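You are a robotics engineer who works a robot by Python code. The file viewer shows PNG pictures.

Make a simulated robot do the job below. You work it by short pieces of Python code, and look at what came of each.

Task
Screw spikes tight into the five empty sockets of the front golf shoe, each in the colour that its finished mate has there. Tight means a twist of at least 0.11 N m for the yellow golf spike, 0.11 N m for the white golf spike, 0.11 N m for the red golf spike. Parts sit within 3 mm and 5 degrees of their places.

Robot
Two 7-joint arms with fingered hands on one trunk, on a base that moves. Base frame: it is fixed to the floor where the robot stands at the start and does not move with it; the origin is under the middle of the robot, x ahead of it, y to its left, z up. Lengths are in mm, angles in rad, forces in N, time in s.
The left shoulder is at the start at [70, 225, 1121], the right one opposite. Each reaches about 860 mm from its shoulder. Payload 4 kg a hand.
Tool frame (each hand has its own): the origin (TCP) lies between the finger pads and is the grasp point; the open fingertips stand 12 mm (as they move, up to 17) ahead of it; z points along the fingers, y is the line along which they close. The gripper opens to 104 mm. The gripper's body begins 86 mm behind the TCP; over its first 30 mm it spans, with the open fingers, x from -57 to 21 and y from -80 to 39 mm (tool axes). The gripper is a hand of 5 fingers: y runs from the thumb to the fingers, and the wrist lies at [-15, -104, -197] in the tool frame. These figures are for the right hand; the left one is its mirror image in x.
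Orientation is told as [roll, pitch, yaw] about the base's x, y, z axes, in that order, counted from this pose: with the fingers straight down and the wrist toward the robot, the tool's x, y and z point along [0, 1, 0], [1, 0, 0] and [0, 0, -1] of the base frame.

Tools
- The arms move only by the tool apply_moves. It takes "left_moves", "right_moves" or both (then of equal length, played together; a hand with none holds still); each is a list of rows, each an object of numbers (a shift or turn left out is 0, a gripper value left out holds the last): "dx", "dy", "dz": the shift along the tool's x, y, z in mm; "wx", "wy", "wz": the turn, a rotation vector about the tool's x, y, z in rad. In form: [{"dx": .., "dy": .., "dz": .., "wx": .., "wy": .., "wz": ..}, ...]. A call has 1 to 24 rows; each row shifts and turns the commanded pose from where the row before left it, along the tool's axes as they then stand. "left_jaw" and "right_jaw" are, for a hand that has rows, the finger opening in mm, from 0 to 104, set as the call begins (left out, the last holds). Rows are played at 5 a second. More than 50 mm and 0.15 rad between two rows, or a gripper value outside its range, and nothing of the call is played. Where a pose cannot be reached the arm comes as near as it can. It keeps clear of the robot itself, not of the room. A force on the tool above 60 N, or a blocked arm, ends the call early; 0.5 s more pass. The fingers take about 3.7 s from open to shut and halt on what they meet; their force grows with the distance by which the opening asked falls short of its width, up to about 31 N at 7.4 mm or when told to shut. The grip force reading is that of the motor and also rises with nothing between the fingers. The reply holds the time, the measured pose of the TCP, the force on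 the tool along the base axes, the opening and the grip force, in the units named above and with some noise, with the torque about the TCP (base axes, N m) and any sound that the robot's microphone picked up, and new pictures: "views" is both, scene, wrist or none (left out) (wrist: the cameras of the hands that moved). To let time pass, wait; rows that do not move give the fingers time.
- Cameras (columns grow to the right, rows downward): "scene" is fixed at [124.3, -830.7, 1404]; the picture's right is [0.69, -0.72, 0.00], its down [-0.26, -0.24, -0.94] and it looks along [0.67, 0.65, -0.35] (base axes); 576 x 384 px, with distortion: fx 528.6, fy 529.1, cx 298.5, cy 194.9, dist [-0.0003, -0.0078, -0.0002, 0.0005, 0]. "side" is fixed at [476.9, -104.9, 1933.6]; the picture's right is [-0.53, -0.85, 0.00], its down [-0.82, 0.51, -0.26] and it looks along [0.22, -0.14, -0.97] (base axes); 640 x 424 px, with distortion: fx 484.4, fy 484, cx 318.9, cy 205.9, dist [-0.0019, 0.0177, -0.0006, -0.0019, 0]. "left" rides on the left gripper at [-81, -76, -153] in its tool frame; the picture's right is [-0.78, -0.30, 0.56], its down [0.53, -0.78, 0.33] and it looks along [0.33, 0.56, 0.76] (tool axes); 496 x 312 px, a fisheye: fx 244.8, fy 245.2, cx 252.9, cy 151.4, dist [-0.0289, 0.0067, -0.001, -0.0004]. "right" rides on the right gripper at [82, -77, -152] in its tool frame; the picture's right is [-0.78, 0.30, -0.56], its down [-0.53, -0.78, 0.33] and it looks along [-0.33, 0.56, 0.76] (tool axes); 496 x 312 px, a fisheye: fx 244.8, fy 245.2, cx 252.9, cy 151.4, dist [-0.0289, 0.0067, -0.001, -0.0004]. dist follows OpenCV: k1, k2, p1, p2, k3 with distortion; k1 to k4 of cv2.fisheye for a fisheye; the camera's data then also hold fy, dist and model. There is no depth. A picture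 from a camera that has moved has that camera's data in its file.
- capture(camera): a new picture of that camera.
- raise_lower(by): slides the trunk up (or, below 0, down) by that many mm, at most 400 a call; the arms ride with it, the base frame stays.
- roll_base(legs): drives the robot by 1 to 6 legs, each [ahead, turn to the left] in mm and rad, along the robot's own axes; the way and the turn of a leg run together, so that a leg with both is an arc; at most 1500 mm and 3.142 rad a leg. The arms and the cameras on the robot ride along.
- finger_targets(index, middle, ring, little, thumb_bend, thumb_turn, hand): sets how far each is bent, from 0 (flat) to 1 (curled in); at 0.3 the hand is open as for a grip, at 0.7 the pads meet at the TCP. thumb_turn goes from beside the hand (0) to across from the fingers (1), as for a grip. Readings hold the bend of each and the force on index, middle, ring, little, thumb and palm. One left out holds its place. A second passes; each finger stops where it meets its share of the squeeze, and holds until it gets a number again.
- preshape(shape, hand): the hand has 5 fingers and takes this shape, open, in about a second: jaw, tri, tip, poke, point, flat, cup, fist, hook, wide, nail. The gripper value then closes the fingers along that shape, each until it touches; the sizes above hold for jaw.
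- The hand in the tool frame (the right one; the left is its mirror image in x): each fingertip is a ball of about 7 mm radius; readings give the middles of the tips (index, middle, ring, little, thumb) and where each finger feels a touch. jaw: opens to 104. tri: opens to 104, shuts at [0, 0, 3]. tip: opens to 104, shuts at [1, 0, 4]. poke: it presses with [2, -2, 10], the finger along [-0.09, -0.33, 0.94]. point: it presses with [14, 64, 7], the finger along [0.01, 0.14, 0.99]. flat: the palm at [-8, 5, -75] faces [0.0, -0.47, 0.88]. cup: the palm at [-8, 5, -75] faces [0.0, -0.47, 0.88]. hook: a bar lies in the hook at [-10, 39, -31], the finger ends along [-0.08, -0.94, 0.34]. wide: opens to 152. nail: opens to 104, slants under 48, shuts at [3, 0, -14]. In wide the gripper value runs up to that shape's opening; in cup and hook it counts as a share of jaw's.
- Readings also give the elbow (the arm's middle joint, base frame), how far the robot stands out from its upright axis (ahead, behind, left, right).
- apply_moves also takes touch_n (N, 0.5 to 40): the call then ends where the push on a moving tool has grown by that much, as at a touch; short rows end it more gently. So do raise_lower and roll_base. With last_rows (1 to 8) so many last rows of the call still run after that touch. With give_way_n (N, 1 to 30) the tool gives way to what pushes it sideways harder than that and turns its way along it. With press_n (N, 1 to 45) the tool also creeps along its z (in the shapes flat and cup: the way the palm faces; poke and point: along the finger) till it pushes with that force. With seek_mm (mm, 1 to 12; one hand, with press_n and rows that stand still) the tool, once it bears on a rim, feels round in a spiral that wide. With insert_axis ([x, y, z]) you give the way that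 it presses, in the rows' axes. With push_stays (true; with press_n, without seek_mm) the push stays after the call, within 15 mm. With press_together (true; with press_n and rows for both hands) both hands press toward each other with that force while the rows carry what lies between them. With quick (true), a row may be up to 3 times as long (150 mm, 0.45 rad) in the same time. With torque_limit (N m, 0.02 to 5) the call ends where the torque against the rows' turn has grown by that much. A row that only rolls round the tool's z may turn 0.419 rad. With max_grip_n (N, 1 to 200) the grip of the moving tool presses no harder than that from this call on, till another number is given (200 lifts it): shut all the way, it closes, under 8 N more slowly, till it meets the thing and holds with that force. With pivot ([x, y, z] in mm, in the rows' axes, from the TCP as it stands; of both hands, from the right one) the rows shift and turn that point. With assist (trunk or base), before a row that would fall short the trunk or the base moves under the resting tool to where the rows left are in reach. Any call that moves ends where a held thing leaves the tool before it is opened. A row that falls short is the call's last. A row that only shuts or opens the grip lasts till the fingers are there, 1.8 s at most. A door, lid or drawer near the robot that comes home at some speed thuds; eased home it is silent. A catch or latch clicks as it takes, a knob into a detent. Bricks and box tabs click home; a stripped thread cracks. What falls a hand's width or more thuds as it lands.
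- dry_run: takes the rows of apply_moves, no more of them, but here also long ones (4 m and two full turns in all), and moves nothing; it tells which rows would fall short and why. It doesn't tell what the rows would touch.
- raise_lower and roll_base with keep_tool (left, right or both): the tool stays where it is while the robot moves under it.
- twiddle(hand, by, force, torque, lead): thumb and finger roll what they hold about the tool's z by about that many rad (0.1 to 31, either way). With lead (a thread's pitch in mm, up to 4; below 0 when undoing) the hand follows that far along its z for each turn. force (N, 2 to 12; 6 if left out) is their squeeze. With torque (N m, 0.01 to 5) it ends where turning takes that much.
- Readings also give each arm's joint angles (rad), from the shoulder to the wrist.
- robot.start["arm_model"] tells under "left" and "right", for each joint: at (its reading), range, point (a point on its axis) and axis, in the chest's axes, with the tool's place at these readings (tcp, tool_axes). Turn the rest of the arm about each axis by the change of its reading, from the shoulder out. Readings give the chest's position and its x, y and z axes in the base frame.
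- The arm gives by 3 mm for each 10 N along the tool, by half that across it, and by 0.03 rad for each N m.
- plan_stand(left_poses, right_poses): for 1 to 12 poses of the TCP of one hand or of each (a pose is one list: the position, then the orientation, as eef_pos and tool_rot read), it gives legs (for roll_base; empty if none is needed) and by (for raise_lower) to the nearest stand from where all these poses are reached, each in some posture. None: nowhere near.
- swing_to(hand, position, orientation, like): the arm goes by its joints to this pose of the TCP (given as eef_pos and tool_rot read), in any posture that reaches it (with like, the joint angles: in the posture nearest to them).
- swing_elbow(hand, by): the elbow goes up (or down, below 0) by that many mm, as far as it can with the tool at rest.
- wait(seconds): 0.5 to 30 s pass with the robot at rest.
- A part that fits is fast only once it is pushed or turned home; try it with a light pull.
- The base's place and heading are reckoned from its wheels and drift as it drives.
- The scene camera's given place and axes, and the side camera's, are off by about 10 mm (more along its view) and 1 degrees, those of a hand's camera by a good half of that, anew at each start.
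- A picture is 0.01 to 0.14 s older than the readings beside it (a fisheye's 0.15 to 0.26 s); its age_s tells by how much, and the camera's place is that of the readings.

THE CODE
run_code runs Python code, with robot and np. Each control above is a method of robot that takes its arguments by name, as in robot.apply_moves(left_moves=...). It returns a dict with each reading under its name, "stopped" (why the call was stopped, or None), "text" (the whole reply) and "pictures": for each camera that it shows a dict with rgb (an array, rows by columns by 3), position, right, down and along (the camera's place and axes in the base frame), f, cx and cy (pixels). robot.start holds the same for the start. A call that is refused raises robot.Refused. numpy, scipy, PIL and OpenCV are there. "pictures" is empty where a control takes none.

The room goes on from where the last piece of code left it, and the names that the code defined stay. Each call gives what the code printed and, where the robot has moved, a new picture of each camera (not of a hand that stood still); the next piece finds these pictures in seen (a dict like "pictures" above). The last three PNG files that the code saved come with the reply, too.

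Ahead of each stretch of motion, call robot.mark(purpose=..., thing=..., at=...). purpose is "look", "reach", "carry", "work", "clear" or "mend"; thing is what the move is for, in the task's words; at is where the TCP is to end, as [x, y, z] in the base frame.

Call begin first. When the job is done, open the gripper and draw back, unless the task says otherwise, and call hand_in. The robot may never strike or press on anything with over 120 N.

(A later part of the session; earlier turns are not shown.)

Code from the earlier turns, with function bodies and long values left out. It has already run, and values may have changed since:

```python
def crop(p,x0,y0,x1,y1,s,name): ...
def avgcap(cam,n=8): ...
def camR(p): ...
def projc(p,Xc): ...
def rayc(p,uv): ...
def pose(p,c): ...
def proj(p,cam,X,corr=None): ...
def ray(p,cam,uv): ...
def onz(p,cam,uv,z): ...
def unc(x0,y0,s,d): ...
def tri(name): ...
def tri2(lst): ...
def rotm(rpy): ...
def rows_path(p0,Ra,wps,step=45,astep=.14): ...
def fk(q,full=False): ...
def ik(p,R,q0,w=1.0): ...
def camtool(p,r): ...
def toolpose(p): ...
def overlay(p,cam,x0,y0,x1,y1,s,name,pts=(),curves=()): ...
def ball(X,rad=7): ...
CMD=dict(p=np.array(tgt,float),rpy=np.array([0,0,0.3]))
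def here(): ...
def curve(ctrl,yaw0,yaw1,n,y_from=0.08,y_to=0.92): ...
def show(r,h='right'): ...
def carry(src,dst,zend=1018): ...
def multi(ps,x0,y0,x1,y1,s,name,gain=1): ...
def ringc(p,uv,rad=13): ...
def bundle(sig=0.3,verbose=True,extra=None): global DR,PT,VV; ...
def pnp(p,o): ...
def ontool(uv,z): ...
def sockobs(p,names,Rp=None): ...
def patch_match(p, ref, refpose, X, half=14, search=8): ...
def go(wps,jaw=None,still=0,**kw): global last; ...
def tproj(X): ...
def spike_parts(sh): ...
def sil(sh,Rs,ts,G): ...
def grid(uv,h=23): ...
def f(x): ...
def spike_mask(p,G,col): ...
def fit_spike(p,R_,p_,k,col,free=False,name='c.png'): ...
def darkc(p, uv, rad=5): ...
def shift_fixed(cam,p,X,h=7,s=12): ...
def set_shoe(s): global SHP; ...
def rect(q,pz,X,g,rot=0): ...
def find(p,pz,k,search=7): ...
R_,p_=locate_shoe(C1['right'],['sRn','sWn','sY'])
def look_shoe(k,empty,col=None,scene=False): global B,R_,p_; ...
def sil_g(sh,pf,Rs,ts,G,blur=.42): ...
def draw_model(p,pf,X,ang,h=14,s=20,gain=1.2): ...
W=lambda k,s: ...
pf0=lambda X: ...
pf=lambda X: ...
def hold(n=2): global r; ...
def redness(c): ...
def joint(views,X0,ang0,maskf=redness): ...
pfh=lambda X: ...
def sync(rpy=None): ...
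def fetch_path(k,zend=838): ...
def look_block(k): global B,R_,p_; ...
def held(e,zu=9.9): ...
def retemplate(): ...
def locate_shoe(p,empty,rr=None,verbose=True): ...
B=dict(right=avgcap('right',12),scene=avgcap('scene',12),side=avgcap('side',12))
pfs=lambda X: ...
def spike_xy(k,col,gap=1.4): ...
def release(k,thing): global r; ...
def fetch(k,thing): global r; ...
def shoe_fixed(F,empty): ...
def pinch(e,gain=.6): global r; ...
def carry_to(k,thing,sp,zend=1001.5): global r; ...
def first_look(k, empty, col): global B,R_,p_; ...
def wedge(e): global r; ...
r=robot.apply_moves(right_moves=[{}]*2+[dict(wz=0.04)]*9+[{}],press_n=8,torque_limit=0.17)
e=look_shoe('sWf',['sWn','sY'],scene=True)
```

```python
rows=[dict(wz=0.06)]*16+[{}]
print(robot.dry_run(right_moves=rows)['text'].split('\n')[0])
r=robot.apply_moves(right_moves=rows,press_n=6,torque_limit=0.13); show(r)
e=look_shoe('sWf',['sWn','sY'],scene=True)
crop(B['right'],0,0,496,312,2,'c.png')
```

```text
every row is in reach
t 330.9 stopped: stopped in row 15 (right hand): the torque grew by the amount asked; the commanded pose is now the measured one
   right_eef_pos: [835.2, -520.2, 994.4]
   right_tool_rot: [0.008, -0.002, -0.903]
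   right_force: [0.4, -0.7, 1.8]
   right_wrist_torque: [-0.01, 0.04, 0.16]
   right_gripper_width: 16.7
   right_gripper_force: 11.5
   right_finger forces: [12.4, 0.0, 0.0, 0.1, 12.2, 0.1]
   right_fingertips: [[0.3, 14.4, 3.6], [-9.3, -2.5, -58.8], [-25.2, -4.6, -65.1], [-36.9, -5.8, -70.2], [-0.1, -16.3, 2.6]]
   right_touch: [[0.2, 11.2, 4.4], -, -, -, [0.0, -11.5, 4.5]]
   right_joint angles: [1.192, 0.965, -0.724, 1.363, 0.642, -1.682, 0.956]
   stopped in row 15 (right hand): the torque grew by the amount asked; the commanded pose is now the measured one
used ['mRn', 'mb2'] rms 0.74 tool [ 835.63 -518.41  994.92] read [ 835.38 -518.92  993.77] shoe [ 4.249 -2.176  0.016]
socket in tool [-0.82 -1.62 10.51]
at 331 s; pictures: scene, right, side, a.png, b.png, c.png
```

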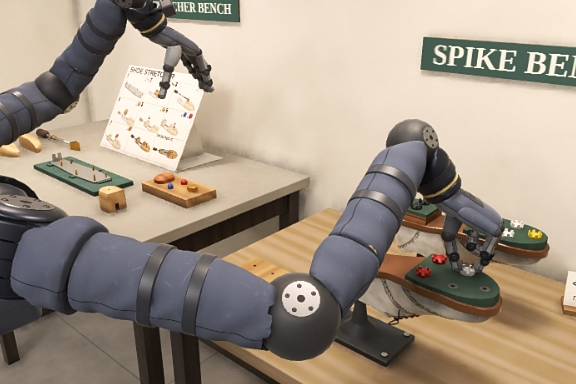

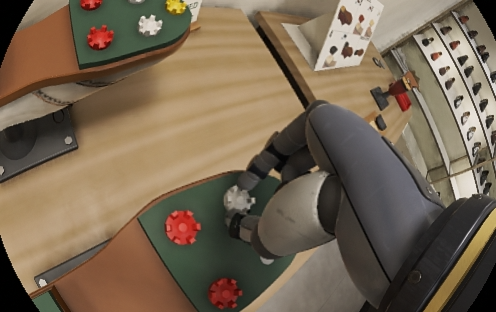

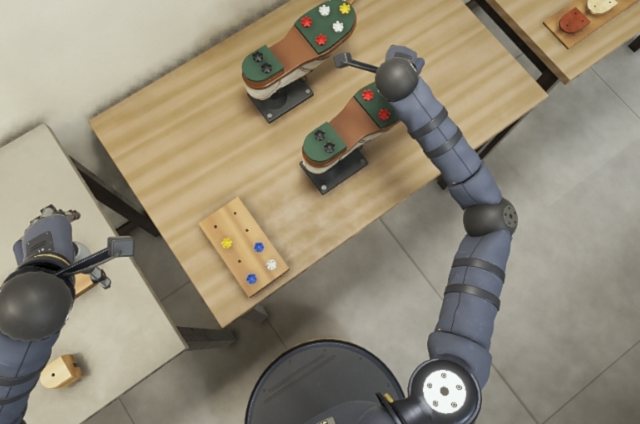

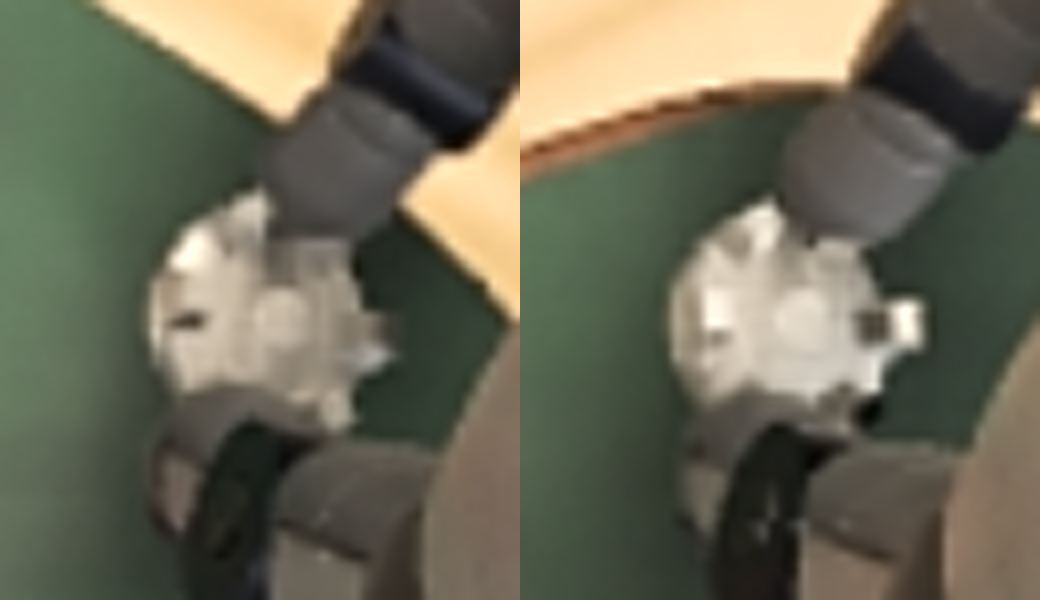

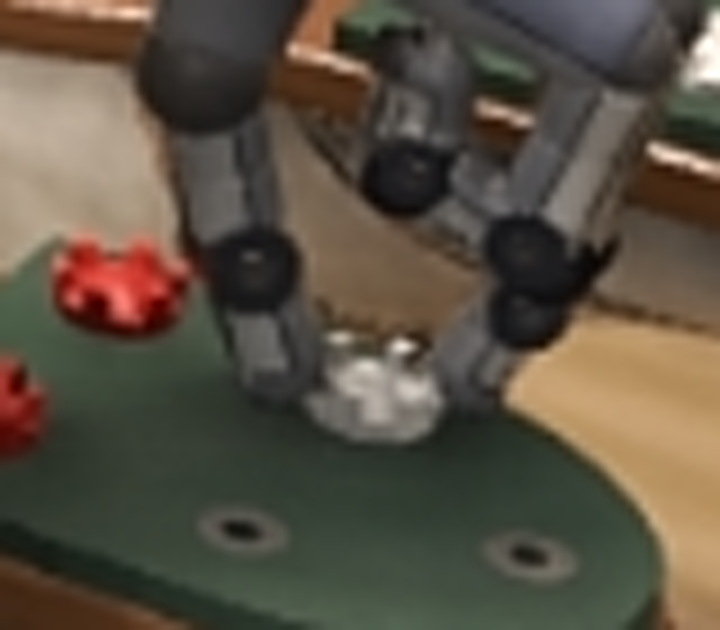

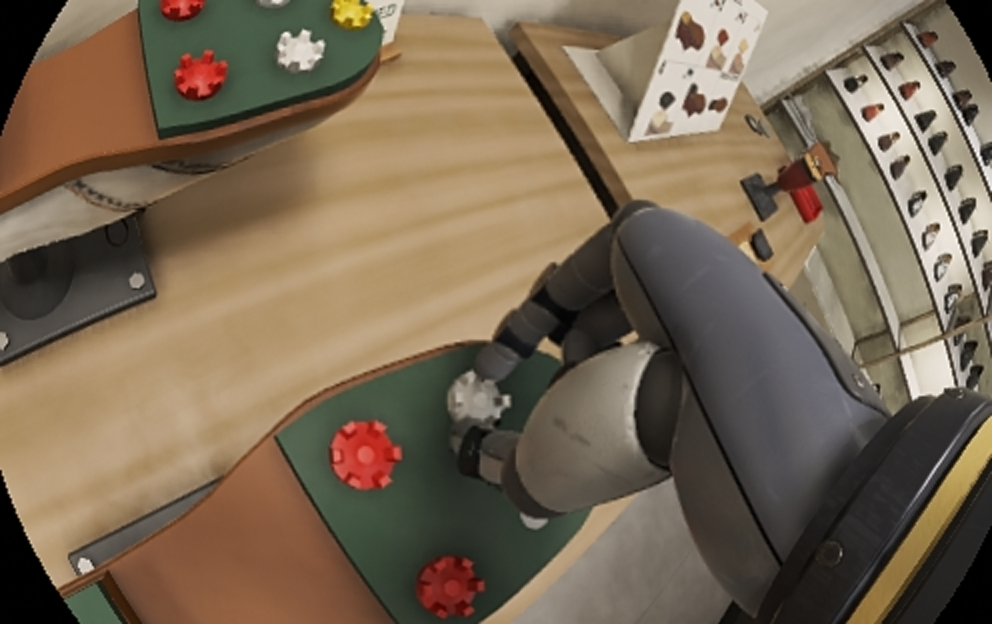

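```python
t=hold(2)
if t>=0.135:
    release('sWf','white golf spike')
    fetch('W2','white golf spike')
    e=look_block('W2')
    F={c:avgcap(c) for c in('scene','side')}
    res=shoe_fixed(F,['sWn','sY'])
    crop(F['scene'],320,220,520,330,6,'b.png')
```

```text
twist [0.16, 0.16, 0.2] force [-0.09, -1.08, 1.97] ['right_touch: [[-0.2, 10.8, 3.6], -, -, -, [-0.2, -12.2, 3.9]]']
t 333.5 stopped: None
   right_eef_pos: [836.3, -520.8, 1016.6]
   right_tool_rot: [0.008, -0.003, -0.909]
   right_force: [0.6, 0.0, -0.3]
   right_wrist_torque: [0.04, 0.0, 0.0]
   right_gripper_width: 31.6
   right_gripper_force: 0.0
   right_finger forces: [0.1, 0.1, 0.0, 0.0, 0.0, 0.0]
   right_fingertips: [[0.6, 24.7, 3.8], [-9.0, -4.1, -49.0], [-25.2, -7.2, -56.3], [-36.5, -9.0, -61.9], [0.0, -24.2, 2.4]]
   right_joint angles: [1.248, 0.948, -0.721, 1.335, 0.634, -1.721, 0.929]
every row is in reach
t 338.0 stopped: None
   right_eef_pos: [660.9, -108.2, 838.2]
   right_tool_rot: [-0.006, 0.0, 0.572]
   right_force: [-1.1, -1.0, 0.3]
   right_mean force: [0.52, 0.1, 0.28]
   right_wrist_torque: [0.02, 0.02, 0.0]
   right_gripper_width: 31.0
   right_gripper_force: 0.1
   right_finger forces: [0.0, 0.0, 0.0, 0.0, 0.0, 0.0]
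   right_fingertips: [[0.6, 24.7, 3.8], [-9.3, -4.3, -48.1], [-25.0, -6.7, -55.2], [-36.5, -9.0, -61.9], [0.0, -24.2, 2.4]]
   right_joint angles: [0.88, 0.848, -1.107, 2.269, 0.759, -1.285, 0.712]
used ['B1', 'W2'] rms 1.38 tool [ 660.18 -108.61  837.4 ] read [ 660.85 -107.84  837.54] spike in tool [-2.11 -0.2   8.64]
side 6 [ 4.216 -2.359  0.014] res 0.07 ref [0. 0.]
scene 4 [ 4.363 -2.347  0.016] res 0.05 ref [0. 0.]
at 338 s; pictures: scene, right, side, a.png, b.png
```

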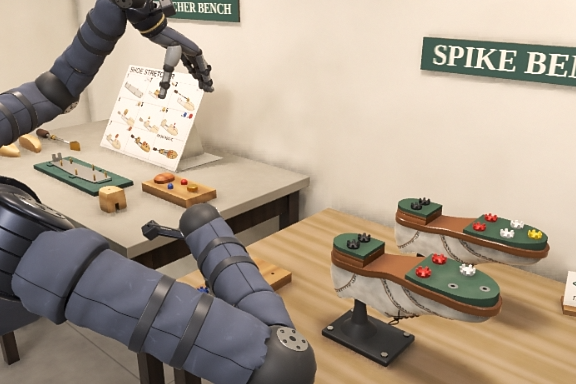

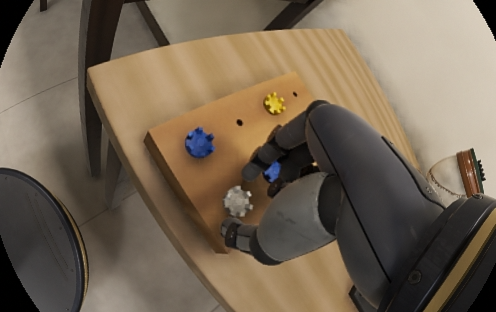

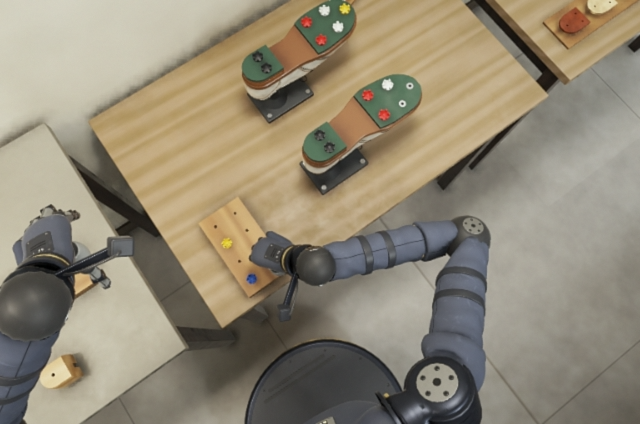

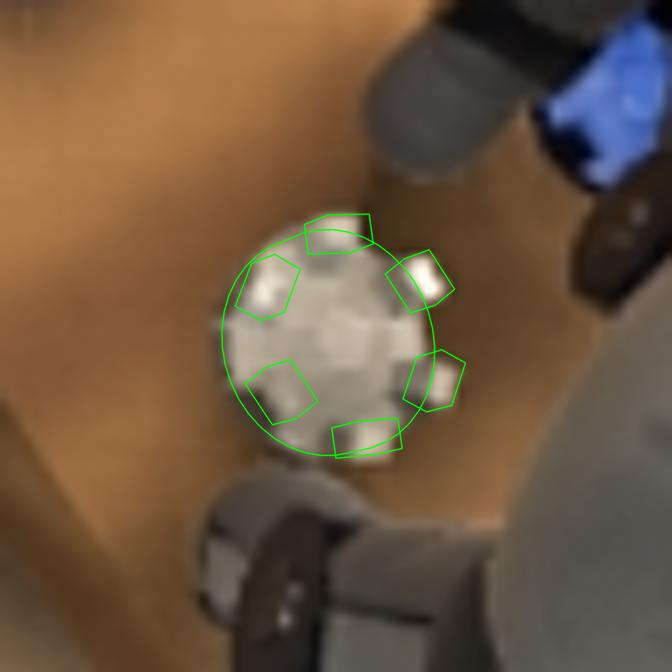

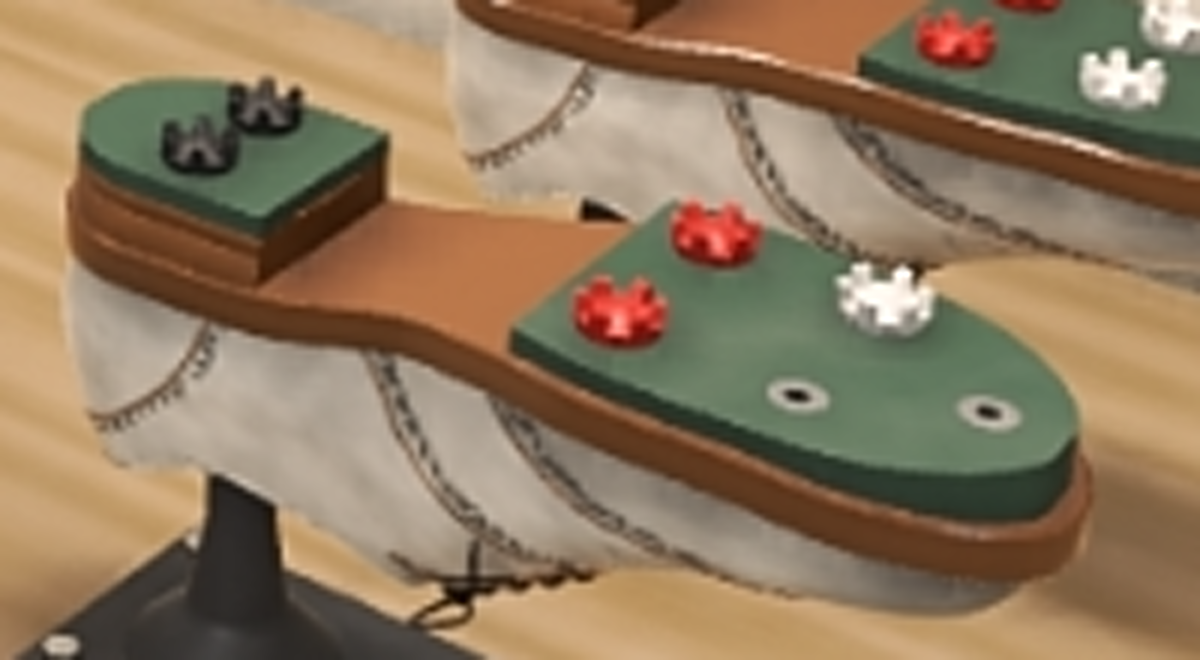

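```python
set_shoe((res['side']+res['scene'])/2)
pinch([-1.5,-1.0,8.5])
e=look_block('W2');print(CMD)
```

```text
[660.8, -110.8, 834.5] [2.2, 0.0, 0.0, 0.0, 0.0, 0.0]
t 341.2 stopped: None
   right_eef_pos: [660.4, -110.6, 835.3]
   right_tool_rot: [-0.003, -0.002, 0.581]
   right_force: [1.1, 0.1, 1.3]
   right_mean force: [1.01, 0.55, 2.24]
   right_wrist_torque: [-0.02, -0.03, -0.04]
   right_gripper_width: 16.9
   right_gripper_force: 10.7
   right_finger forces: [11.6, 0.0, 0.0, 0.1, 9.5, 0.0]
   right_fingertips: [[1.1, 15.2, 3.7], [-8.1, -4.4, -56.9], [-25.2, -6.1, -64.5], [-37.2, -6.7, -70.0], [0.1, -17.3, 2.8]]
   right_touch: [[2.3, 11.2, 4.9], -, -, -, [-0.7, -11.9, 4.4]]
   right_joint angles: [0.871, 0.86, -1.108, 2.267, 0.759, -1.264, 0.7]
used ['B1'] rms 0.23 tool [ 660.02 -111.32  834.89] read [ 659.84 -110.76  834.89] spike in tool [0.04 1.4  6.12]
{'p': array([ 661.36501485, -111.55949684,  834.1       ]), 'rpy': array([0.  , 0.  , 0.58])}
at 341 s; pictures: scene, right, side, a.png
```

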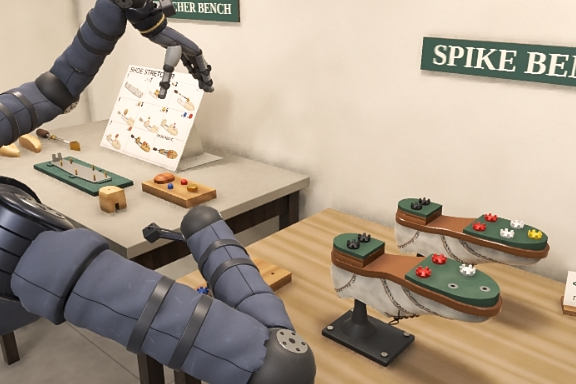

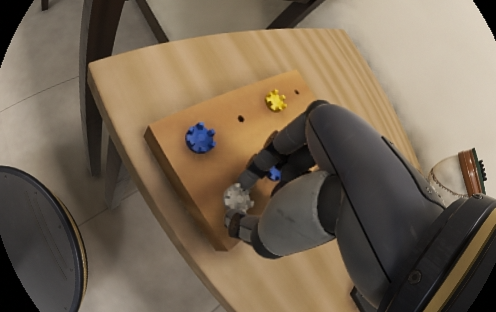

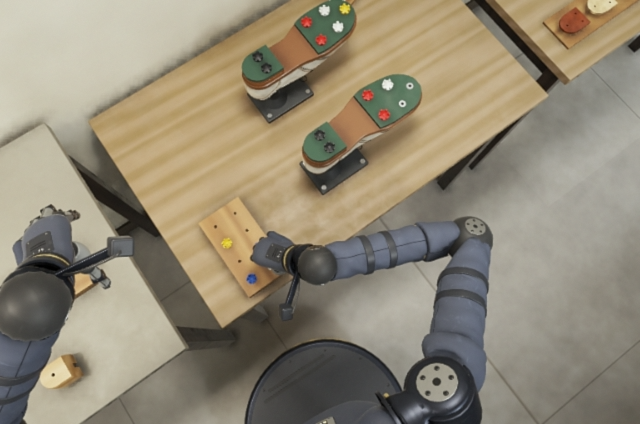

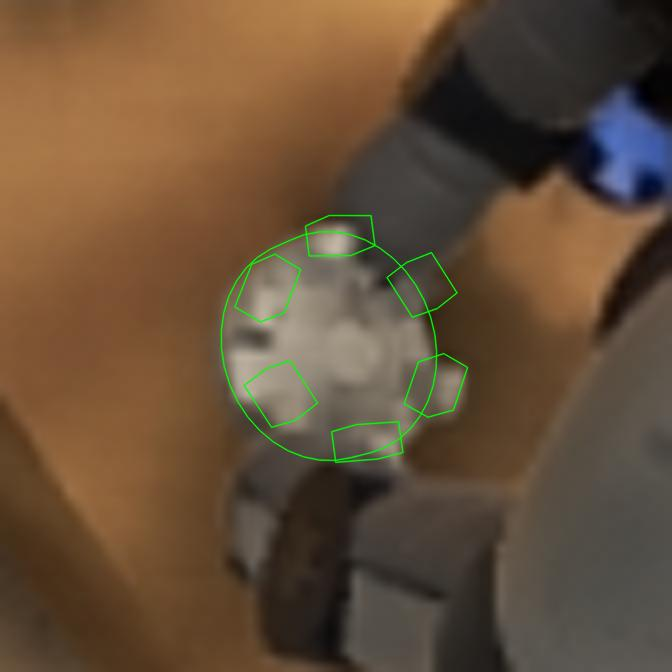

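```python
YS=0.4
carry_to('sWn','white golf spike',(0.2,-0.3),zend=1002)
e=first_look('sWn',['sY'],'W');held(e,10)
```

```text
every row is in reach 22
t 346.1 stopped: None
   right_eef_pos: [781.1, -522.7, 1003.1]
   right_tool_rot: [-0.002, -0.003, 0.4]
   right_force: [-0.2, -0.6, -0.7]
   right_mean force: [-0.39, -0.23, 0.17]
   right_wrist_torque: [0.0, -0.01, 0.0]
   right_gripper_width: 17.2
   right_gripper_force: 10.3
   right_finger forces: [9.5, 0.0, 0.0, 0.1, 9.4, 0.1]
   right_fingertips: [[0.2, 14.8, 5.0], [-7.6, -2.0, -59.0], [-24.6, -3.7, -65.6], [-37.0, -5.1, -71.1], [0.1, -17.3, 2.8]]
   right_touch: [[1.3, 10.8, 3.9], -, -, -, [-1.0, -11.7, 3.3]]
   right_joint angles: [1.103, 1.215, -0.623, 1.271, 1.539, -1.41, -0.454]
cmd [ 782.35773659 -522.44827941 1002.        ]
used ['mRn', 'mb1'] tool [ 782.11 -522.27 1002.47] read [ 782.09 -522.58 1002.17] socket in tool [ 0.32  0.26 18.09]
at 346 s; pictures: scene, right, side, a.png, b.png, c.png
```

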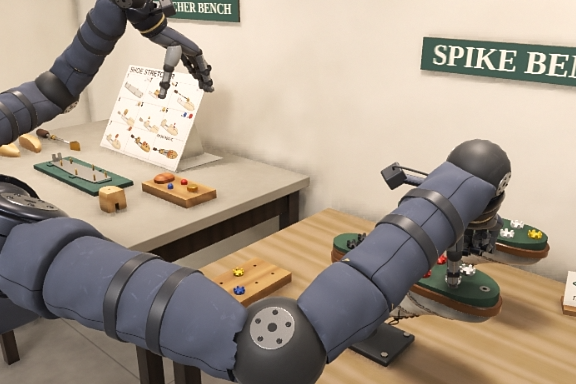

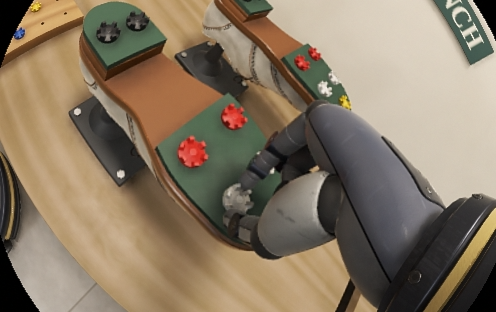

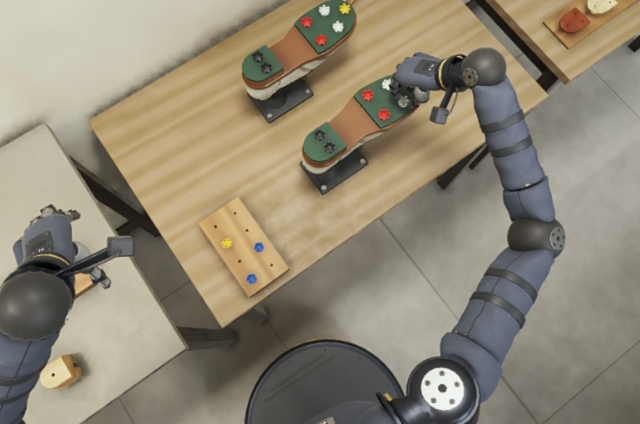

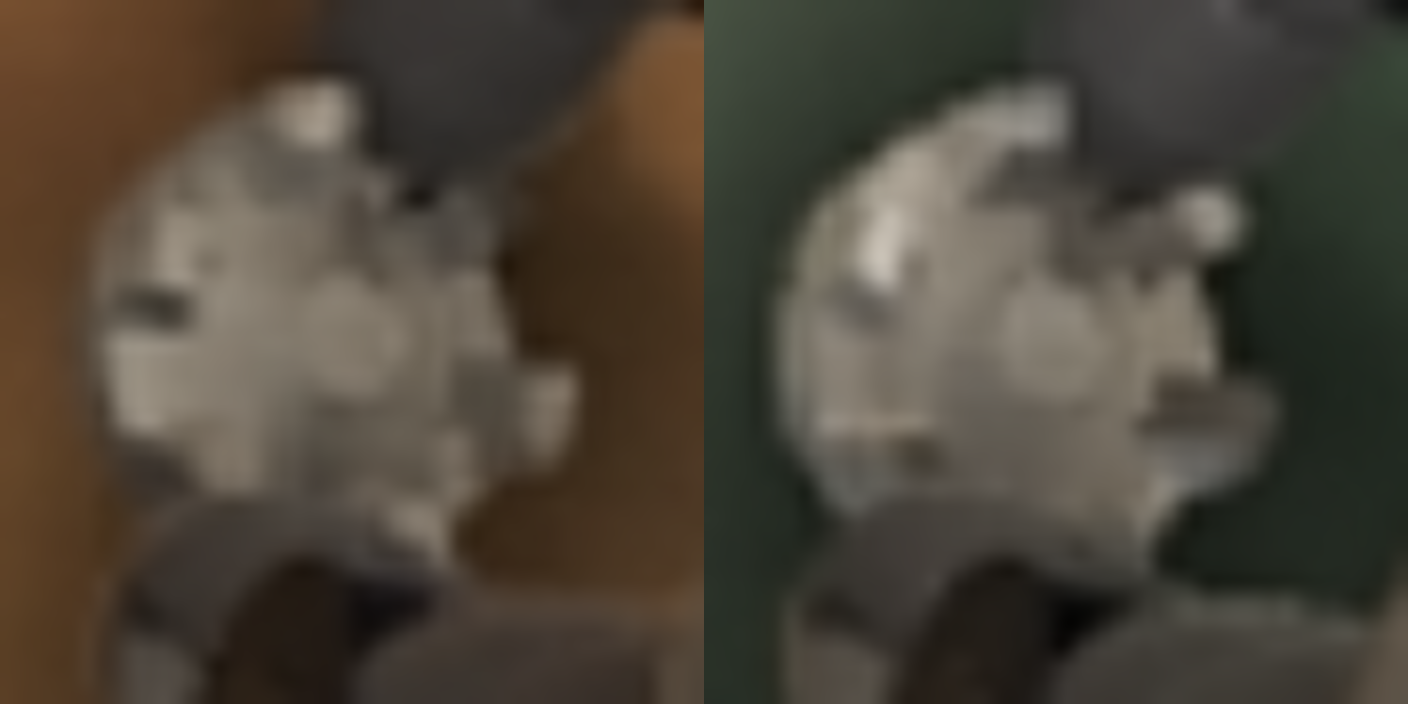

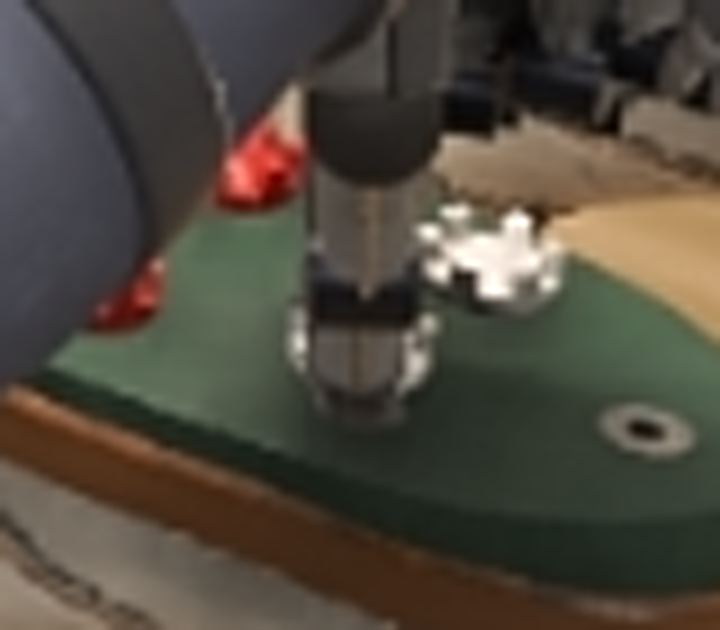

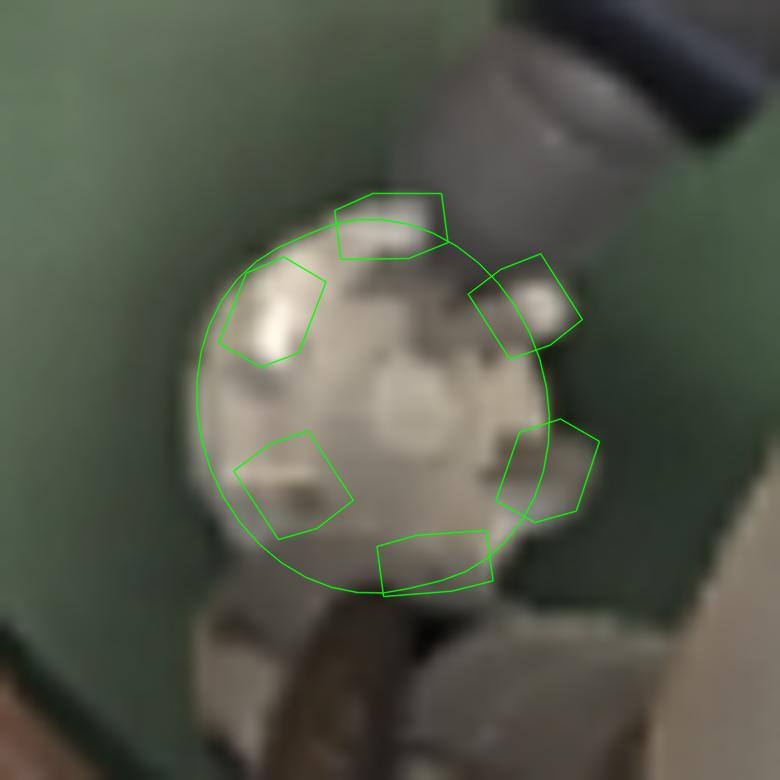

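```python
dd=np.mean([spike_xy(k,'R',1.2)-R_.T@(PT[k]-p_) for k in('sRn','sRf')],0);print(dd)
c=0.6*(e+dd-np.array([0.4,-0.1,0]))[:2];print(c)
r=robot.apply_moves(right_moves=[dict(dx=float(c[0]),dy=float(c[1]),dz=1.0),dict(dz=0.9)]+[dict(dz=0.6)]*9,touch_n=3); show(r)
e=look_shoe('sWn',['sY'],scene=True);held(e,8.8)
```

```text
spike axis in tool [46.52 16.53 18.02] legs to shoe 60.0
spike axis in tool [29.01 69.28 18.31] legs to shoe 7.5
[-0.68475856 -0.97246914 -0.00273263]
[-0.4595251  -0.36962472]
t 348.8 stopped: stopped in row 11 (right hand): the force on the tool changed by as much as was asked; the commanded pose now lies on the row's line, as far along as the tool got
   right_eef_pos: [781.3, -523.3, 998.0]
   right_tool_rot: [-0.002, -0.003, 0.398]
   right_force: [0.1, -0.3, 1.5]
   right_wrist_torque: [-0.02, 0.01, 0.03]
   right_gripper_width: 17.3
   right_gripper_force: 10.1
   right_finger forces: [9.7, 0.0, 0.1, 0.1, 9.6, 0.0]
   right_fingertips: [[0.2, 14.8, 5.0], [-7.6, -2.0, -59.0], [-24.6, -3.7, -65.6], [-37.0, -5.1, -71.1], [0.7, -16.8, 2.7]]
   right_touch: [[0.8, 11.7, 4.3], -, -, -, [-0.6, -11.9, 3.3]]
   right_joint angles: [1.084, 1.218, -0.621, 1.272, 1.545, -1.395, -0.459]
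   stopped in row 11 (right hand): the force on the tool changed by as much as was asked; the commanded pose now lies on the row's line, as far along as the tool got
used ['hf', 'hn', 'fcn', 'fcf', 'hcf', 'hcn', 'mRn', 'mb1'] rms 0.67 tool [ 781.39 -522.31  996.7 ] read [ 781.6  -522.67  996.6 ] shoe [ 2.953 -2.1    0.006]
socket in tool [ 1.23 -0.54 12.32]
at 349 s; pictures: scene, right, side, a.png, b.png, c.png
```

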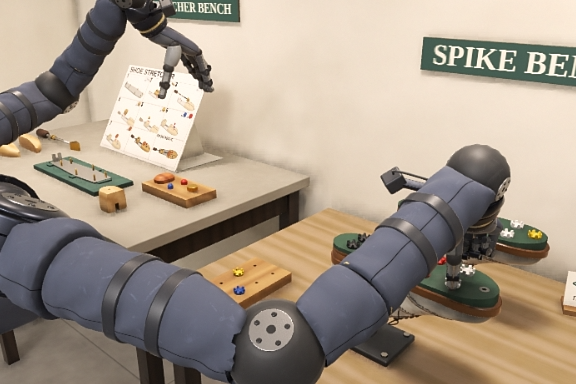

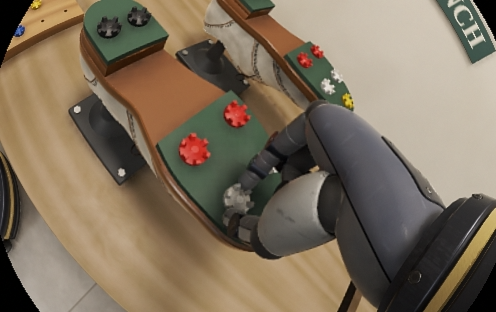

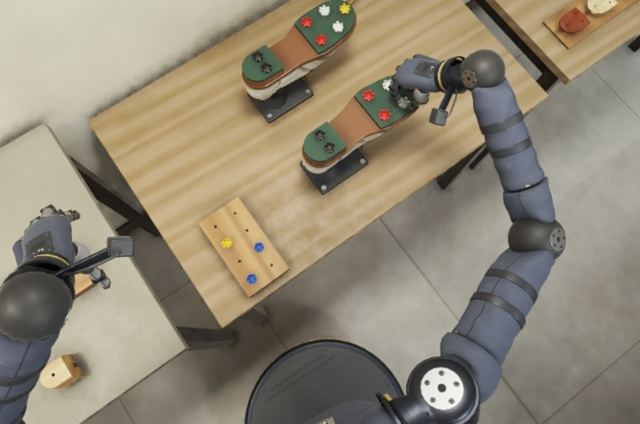

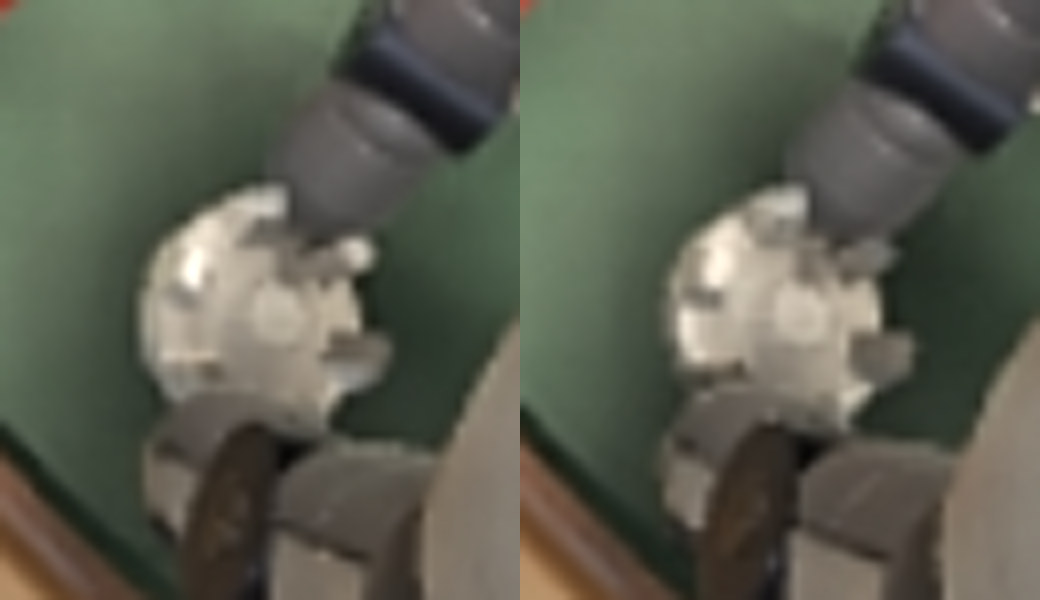

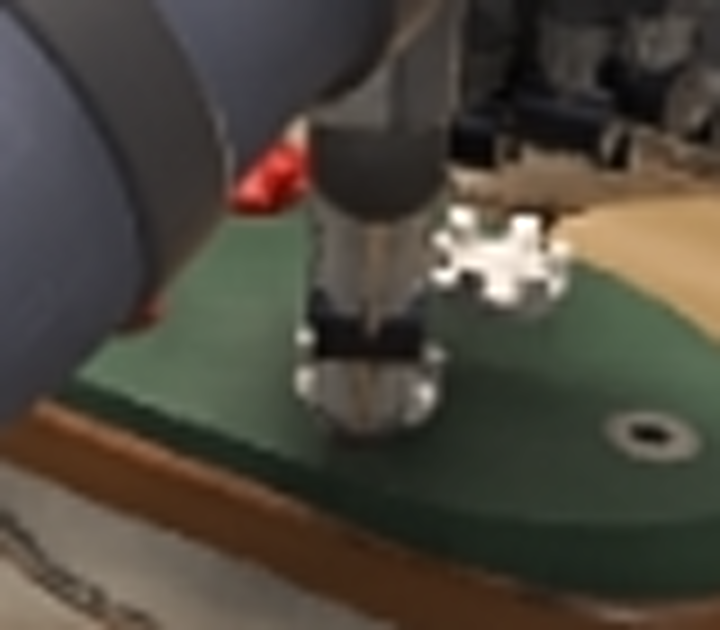

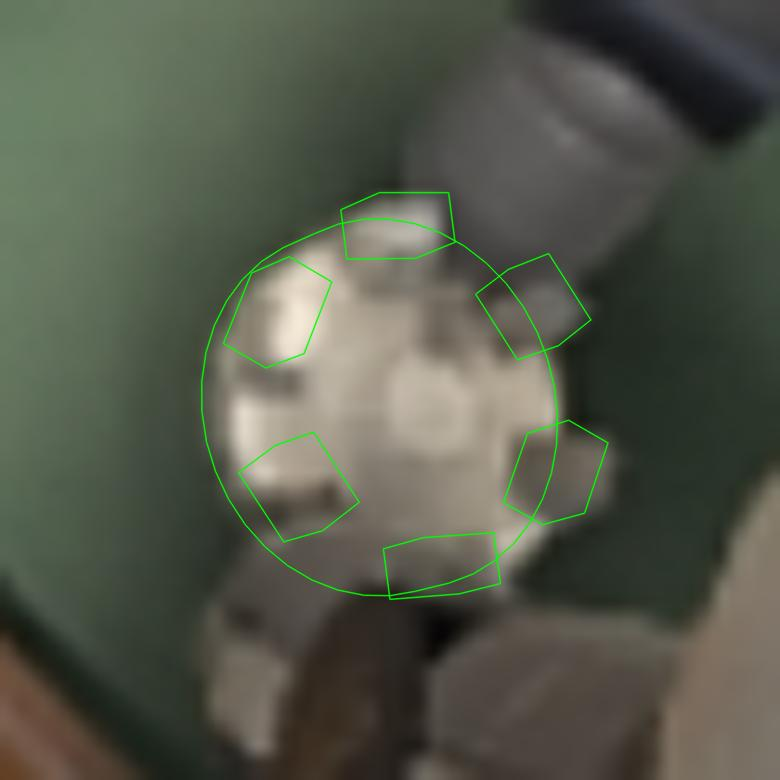

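```python
robot.mark(purpose='work',thing='white golf spike',at=[float(PT['sWn'][0]),float(PT['sWn'][1]),994.5])
r=robot.twiddle(hand='right',by=15,force=4,lead=1.0); show(r)
e=look_shoe('sWn',['sY'],'W',scene=True)
```

```text
t 400.3 stopped: it turns too hard, or the strokes slip, at about 0.04 N m
   right_eef_pos: [781.7, -524.9, 993.4]
   right_tool_rot: [-0.002, -0.003, 0.398]
   right_force: [-0.2, 0.2, 0.0]
   right_wrist_torque: [-0.01, 0.0, 0.0]
   right_gripper_width: 26.9
   right_gripper_force: 0.0
   right_finger forces: [0.0, 0.0, 0.0, 0.1, 0.1, 0.0]
   right_fingertips: [[5.9, 19.4, 4.1], [-8.0, -3.7, -51.3], [-25.3, -5.7, -59.2], [-37.5, -6.1, -65.6], [-5.4, -20.5, 2.5]]
   right_joint angles: [1.075, 1.222, -0.62, 1.276, 1.546, -1.388, -0.459]
   fingers rolled: 14.765
   strokes: 26
   stopped: it turns too hard, or the strokes slip, at about 0.04 N m
used ['hf', 'hn', 'fcn', 'fcf', 'hcf', 'hcn', 'mRn', 'mb1'] rms 0.94 tool [ 781.51 -522.61  993.76] read [ 781.89 -523.84  993.97] shoe [-4.849  2.057 -0.051]
socket in tool [10.96 -8.18  9.33]
sWn gap -0.22 leg angle 19.7 tilt [0. 0.] xy [ 0.09 -0.1 ] cost 69.7
at 400 s; pictures: scene, right, side, a.png, b.png, c.png
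```

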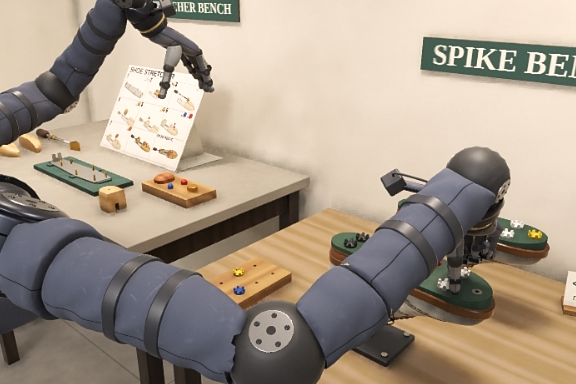

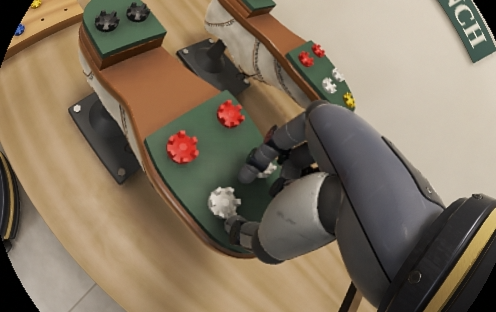

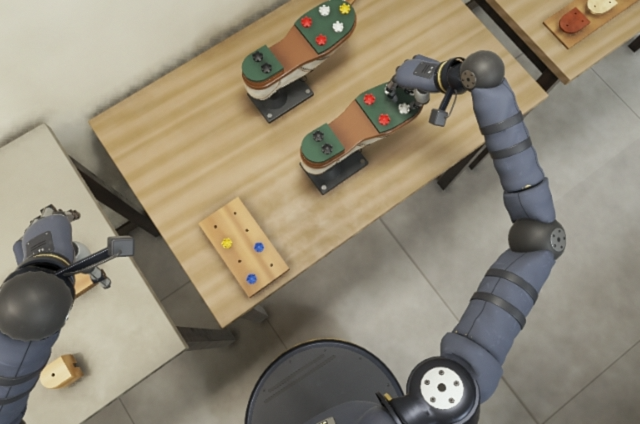

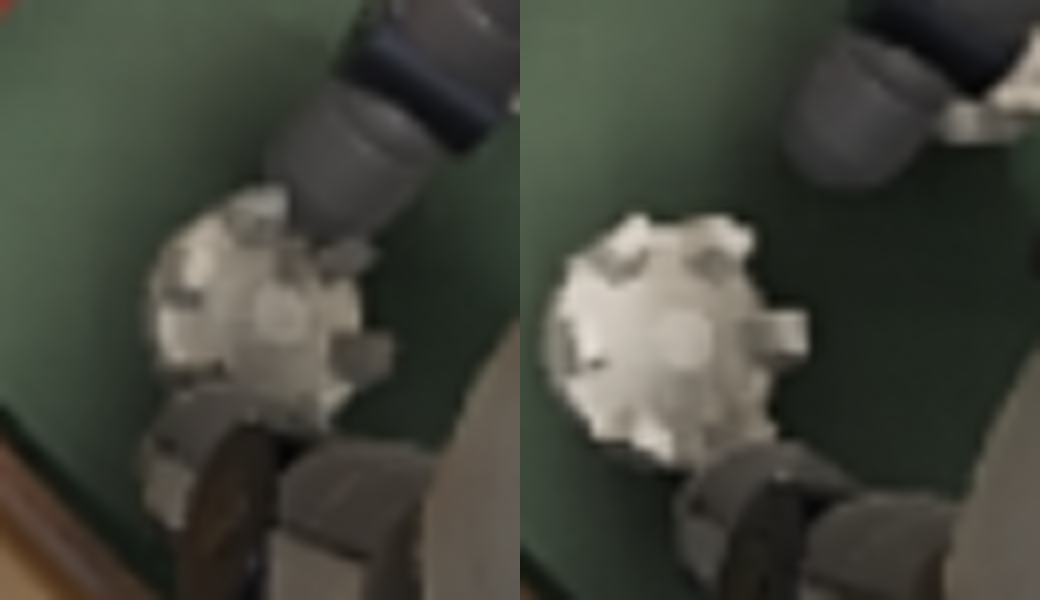

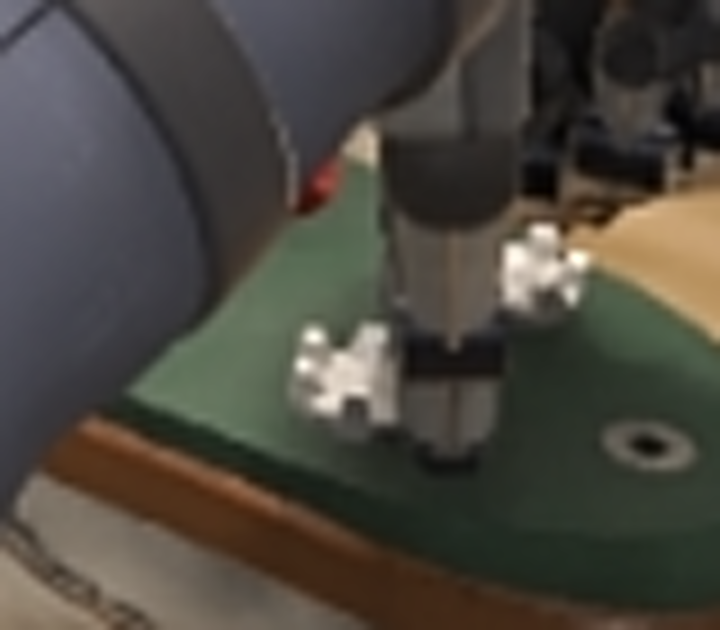

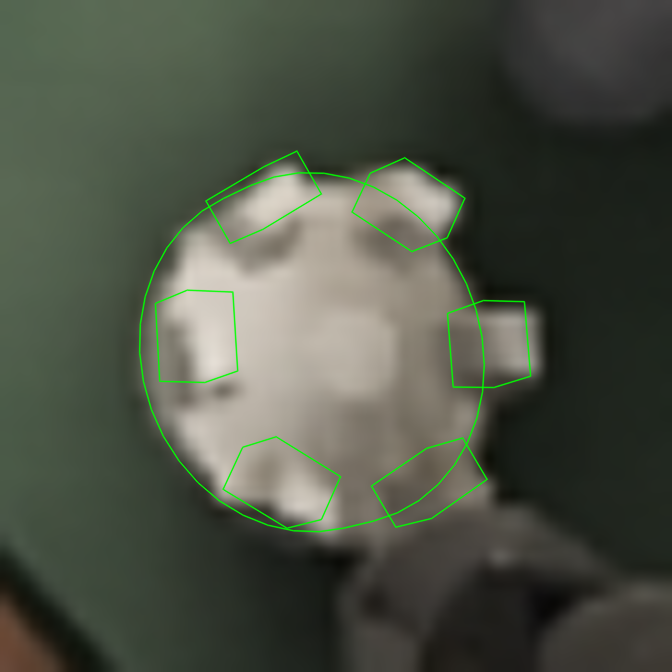

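```python
robot.mark(purpose='mend',thing='white golf spike',at=[float(PT['sWn'][0]),float(PT['sWn'][1]),995.3])
rows=[dict(dx=0.3,dy=-3.5,dz=-1.2),dict(dx=2.5,dy=-3.2,dz=-0.6),dict(dx=4.5,dy=-1.4),dict(dx=2.4),dict(dx=0.6),{},{}]
r=robot.apply_moves(right_moves=rows,right_jaw=32); show(r)
e=look_shoe('sWn',['sY'],'W')
```

```text
t 401.9 stopped: None
   right_eef_pos: [769.6, -517.0, 994.6]
   right_tool_rot: [-0.002, -0.003, 0.4]
   right_force: [-0.7, -0.3, -0.1]
   right_mean force: [-0.42, 0.18, 0.24]
   right_wrist_torque: [0.05, -0.01, 0.0]
   right_gripper_width: 30.3
   right_gripper_force: 0.1
   right_finger forces: [0.0, 0.1, 0.0, 0.1, 0.0, 0.0]
   right_fingertips: [[-0.4, 23.1, 3.7], [-9.5, -3.1, -46.2], [-25.9, -6.8, -55.2], [-36.0, -8.2, -62.4], [-1.0, -23.7, 3.3]]
   right_joint angles: [1.031, 1.267, -0.609, 1.347, 1.576, -1.367, -0.426]
used ['hf', 'hn', 'fcn', 'fcf', 'hcf', 'hcn', 'mRn', 'mb1'] rms 1.06 tool [ 769.71 -516.44  994.21] read [ 769.43 -516.32  993.56] shoe [-5.407  2.172 -0.053]
socket in tool [ 1.07 -0.25  9.83]
sWn gap 0.89 leg angle 19.6 tilt [0. 0.] xy [ 0.07 -0.15] cost 129.8
at 402 s; pictures: scene, right, side, a.png, c.png
```

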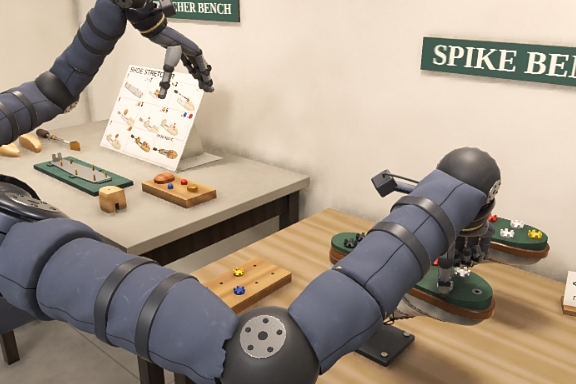

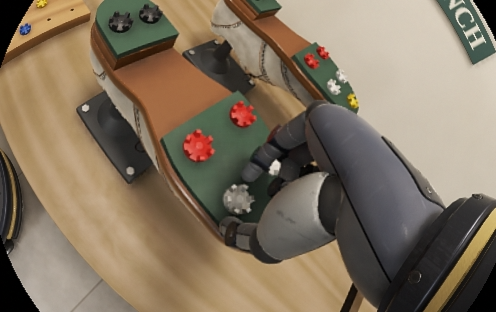

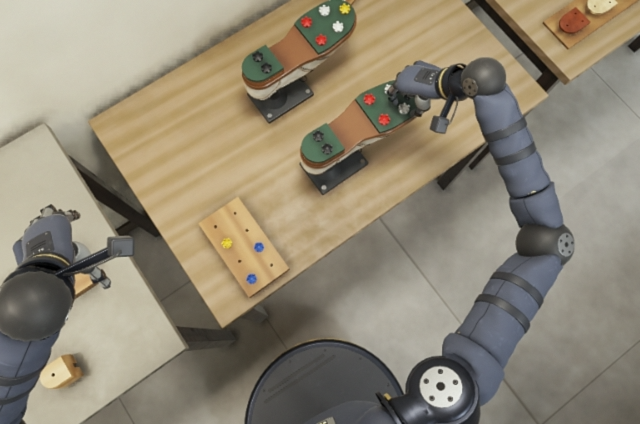

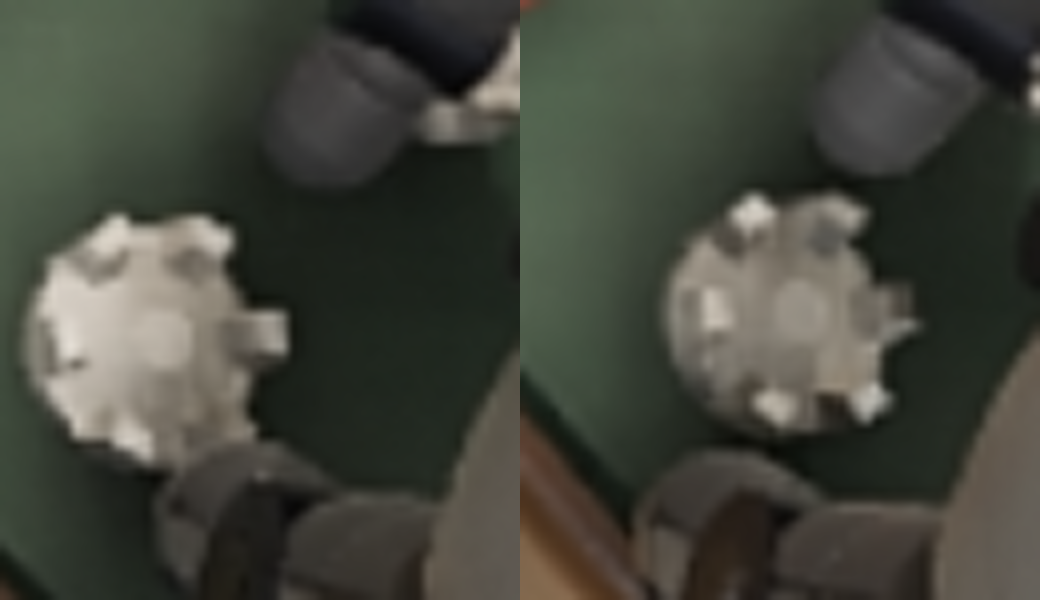

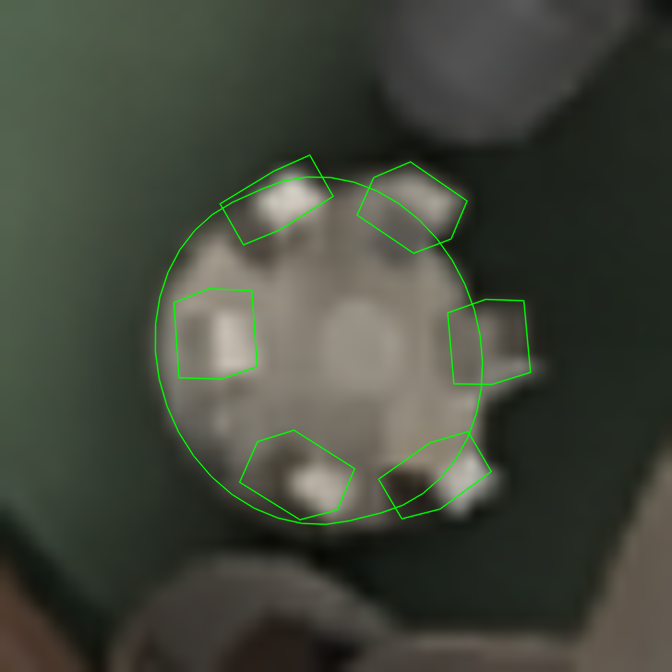

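```python
r=robot.apply_moves(right_moves=[dict(dx=0.5,dy=-0.2,dz=-0.9)]+[{}]*3,right_jaw=0,max_grip_n=10); print(r['right_eef_pos'],r['right_gripper_width'],r['right_finger forces'])
assert r['right_gripper_width']>15
r=robot.apply_moves(right_moves=[dict(dx=-7.0/5,dy=6.6/5,dz=0.2)]*5+[dict(dz=0.8),dict(dz=0.8),{}],max_grip_n=12); show(r)
set_shoe([-0.8,-0.5,-0.02])
e=look_shoe('sWn',['sY'],scene=True)
```

```text
[770.9, -516.1, 996.3] 18.0 [5.0, 0.1, 0.0, 0.1, 5.7, 0.1]
t 406.0 stopped: None
   right_eef_pos: [776.6, -519.4, 995.8]
   right_tool_rot: [-0.002, -0.005, 0.4]
   right_force: [-1.1, -0.4, 5.6]
   right_wrist_torque: [0.0, 0.02, 0.04]
   right_gripper_width: 17.5
   right_gripper_force: 10.3
   right_finger forces: [8.7, 0.1, 0.0, 0.0, 9.6, 0.0]
   right_fingertips: [[0.7, 15.3, 3.6], [-8.7, -2.7, -53.5], [-25.2, -5.1, -62.0], [-35.2, -6.5, -67.2], [0.3, -16.8, 2.8]]
   right_touch: [[0.6, 10.1, 4.5], -, -, -, [-0.9, -11.6, 5.3]]
   right_joint angles: [1.058, 1.236, -0.611, 1.306, 1.555, -1.382, -0.443]
used ['hf', 'hn', 'fcn', 'fcf', 'hcf', 'hcn', 'mRn', 'mb1'] rms 0.64 tool [ 776.49 -517.84  995.32] read [ 776.54 -517.76  995.27] shoe [-1.861  0.48   0.003]
socket in tool [-0.45 -1.3  10.94]
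at 406 s; pictures: scene, right, side, a.png, b.png
```

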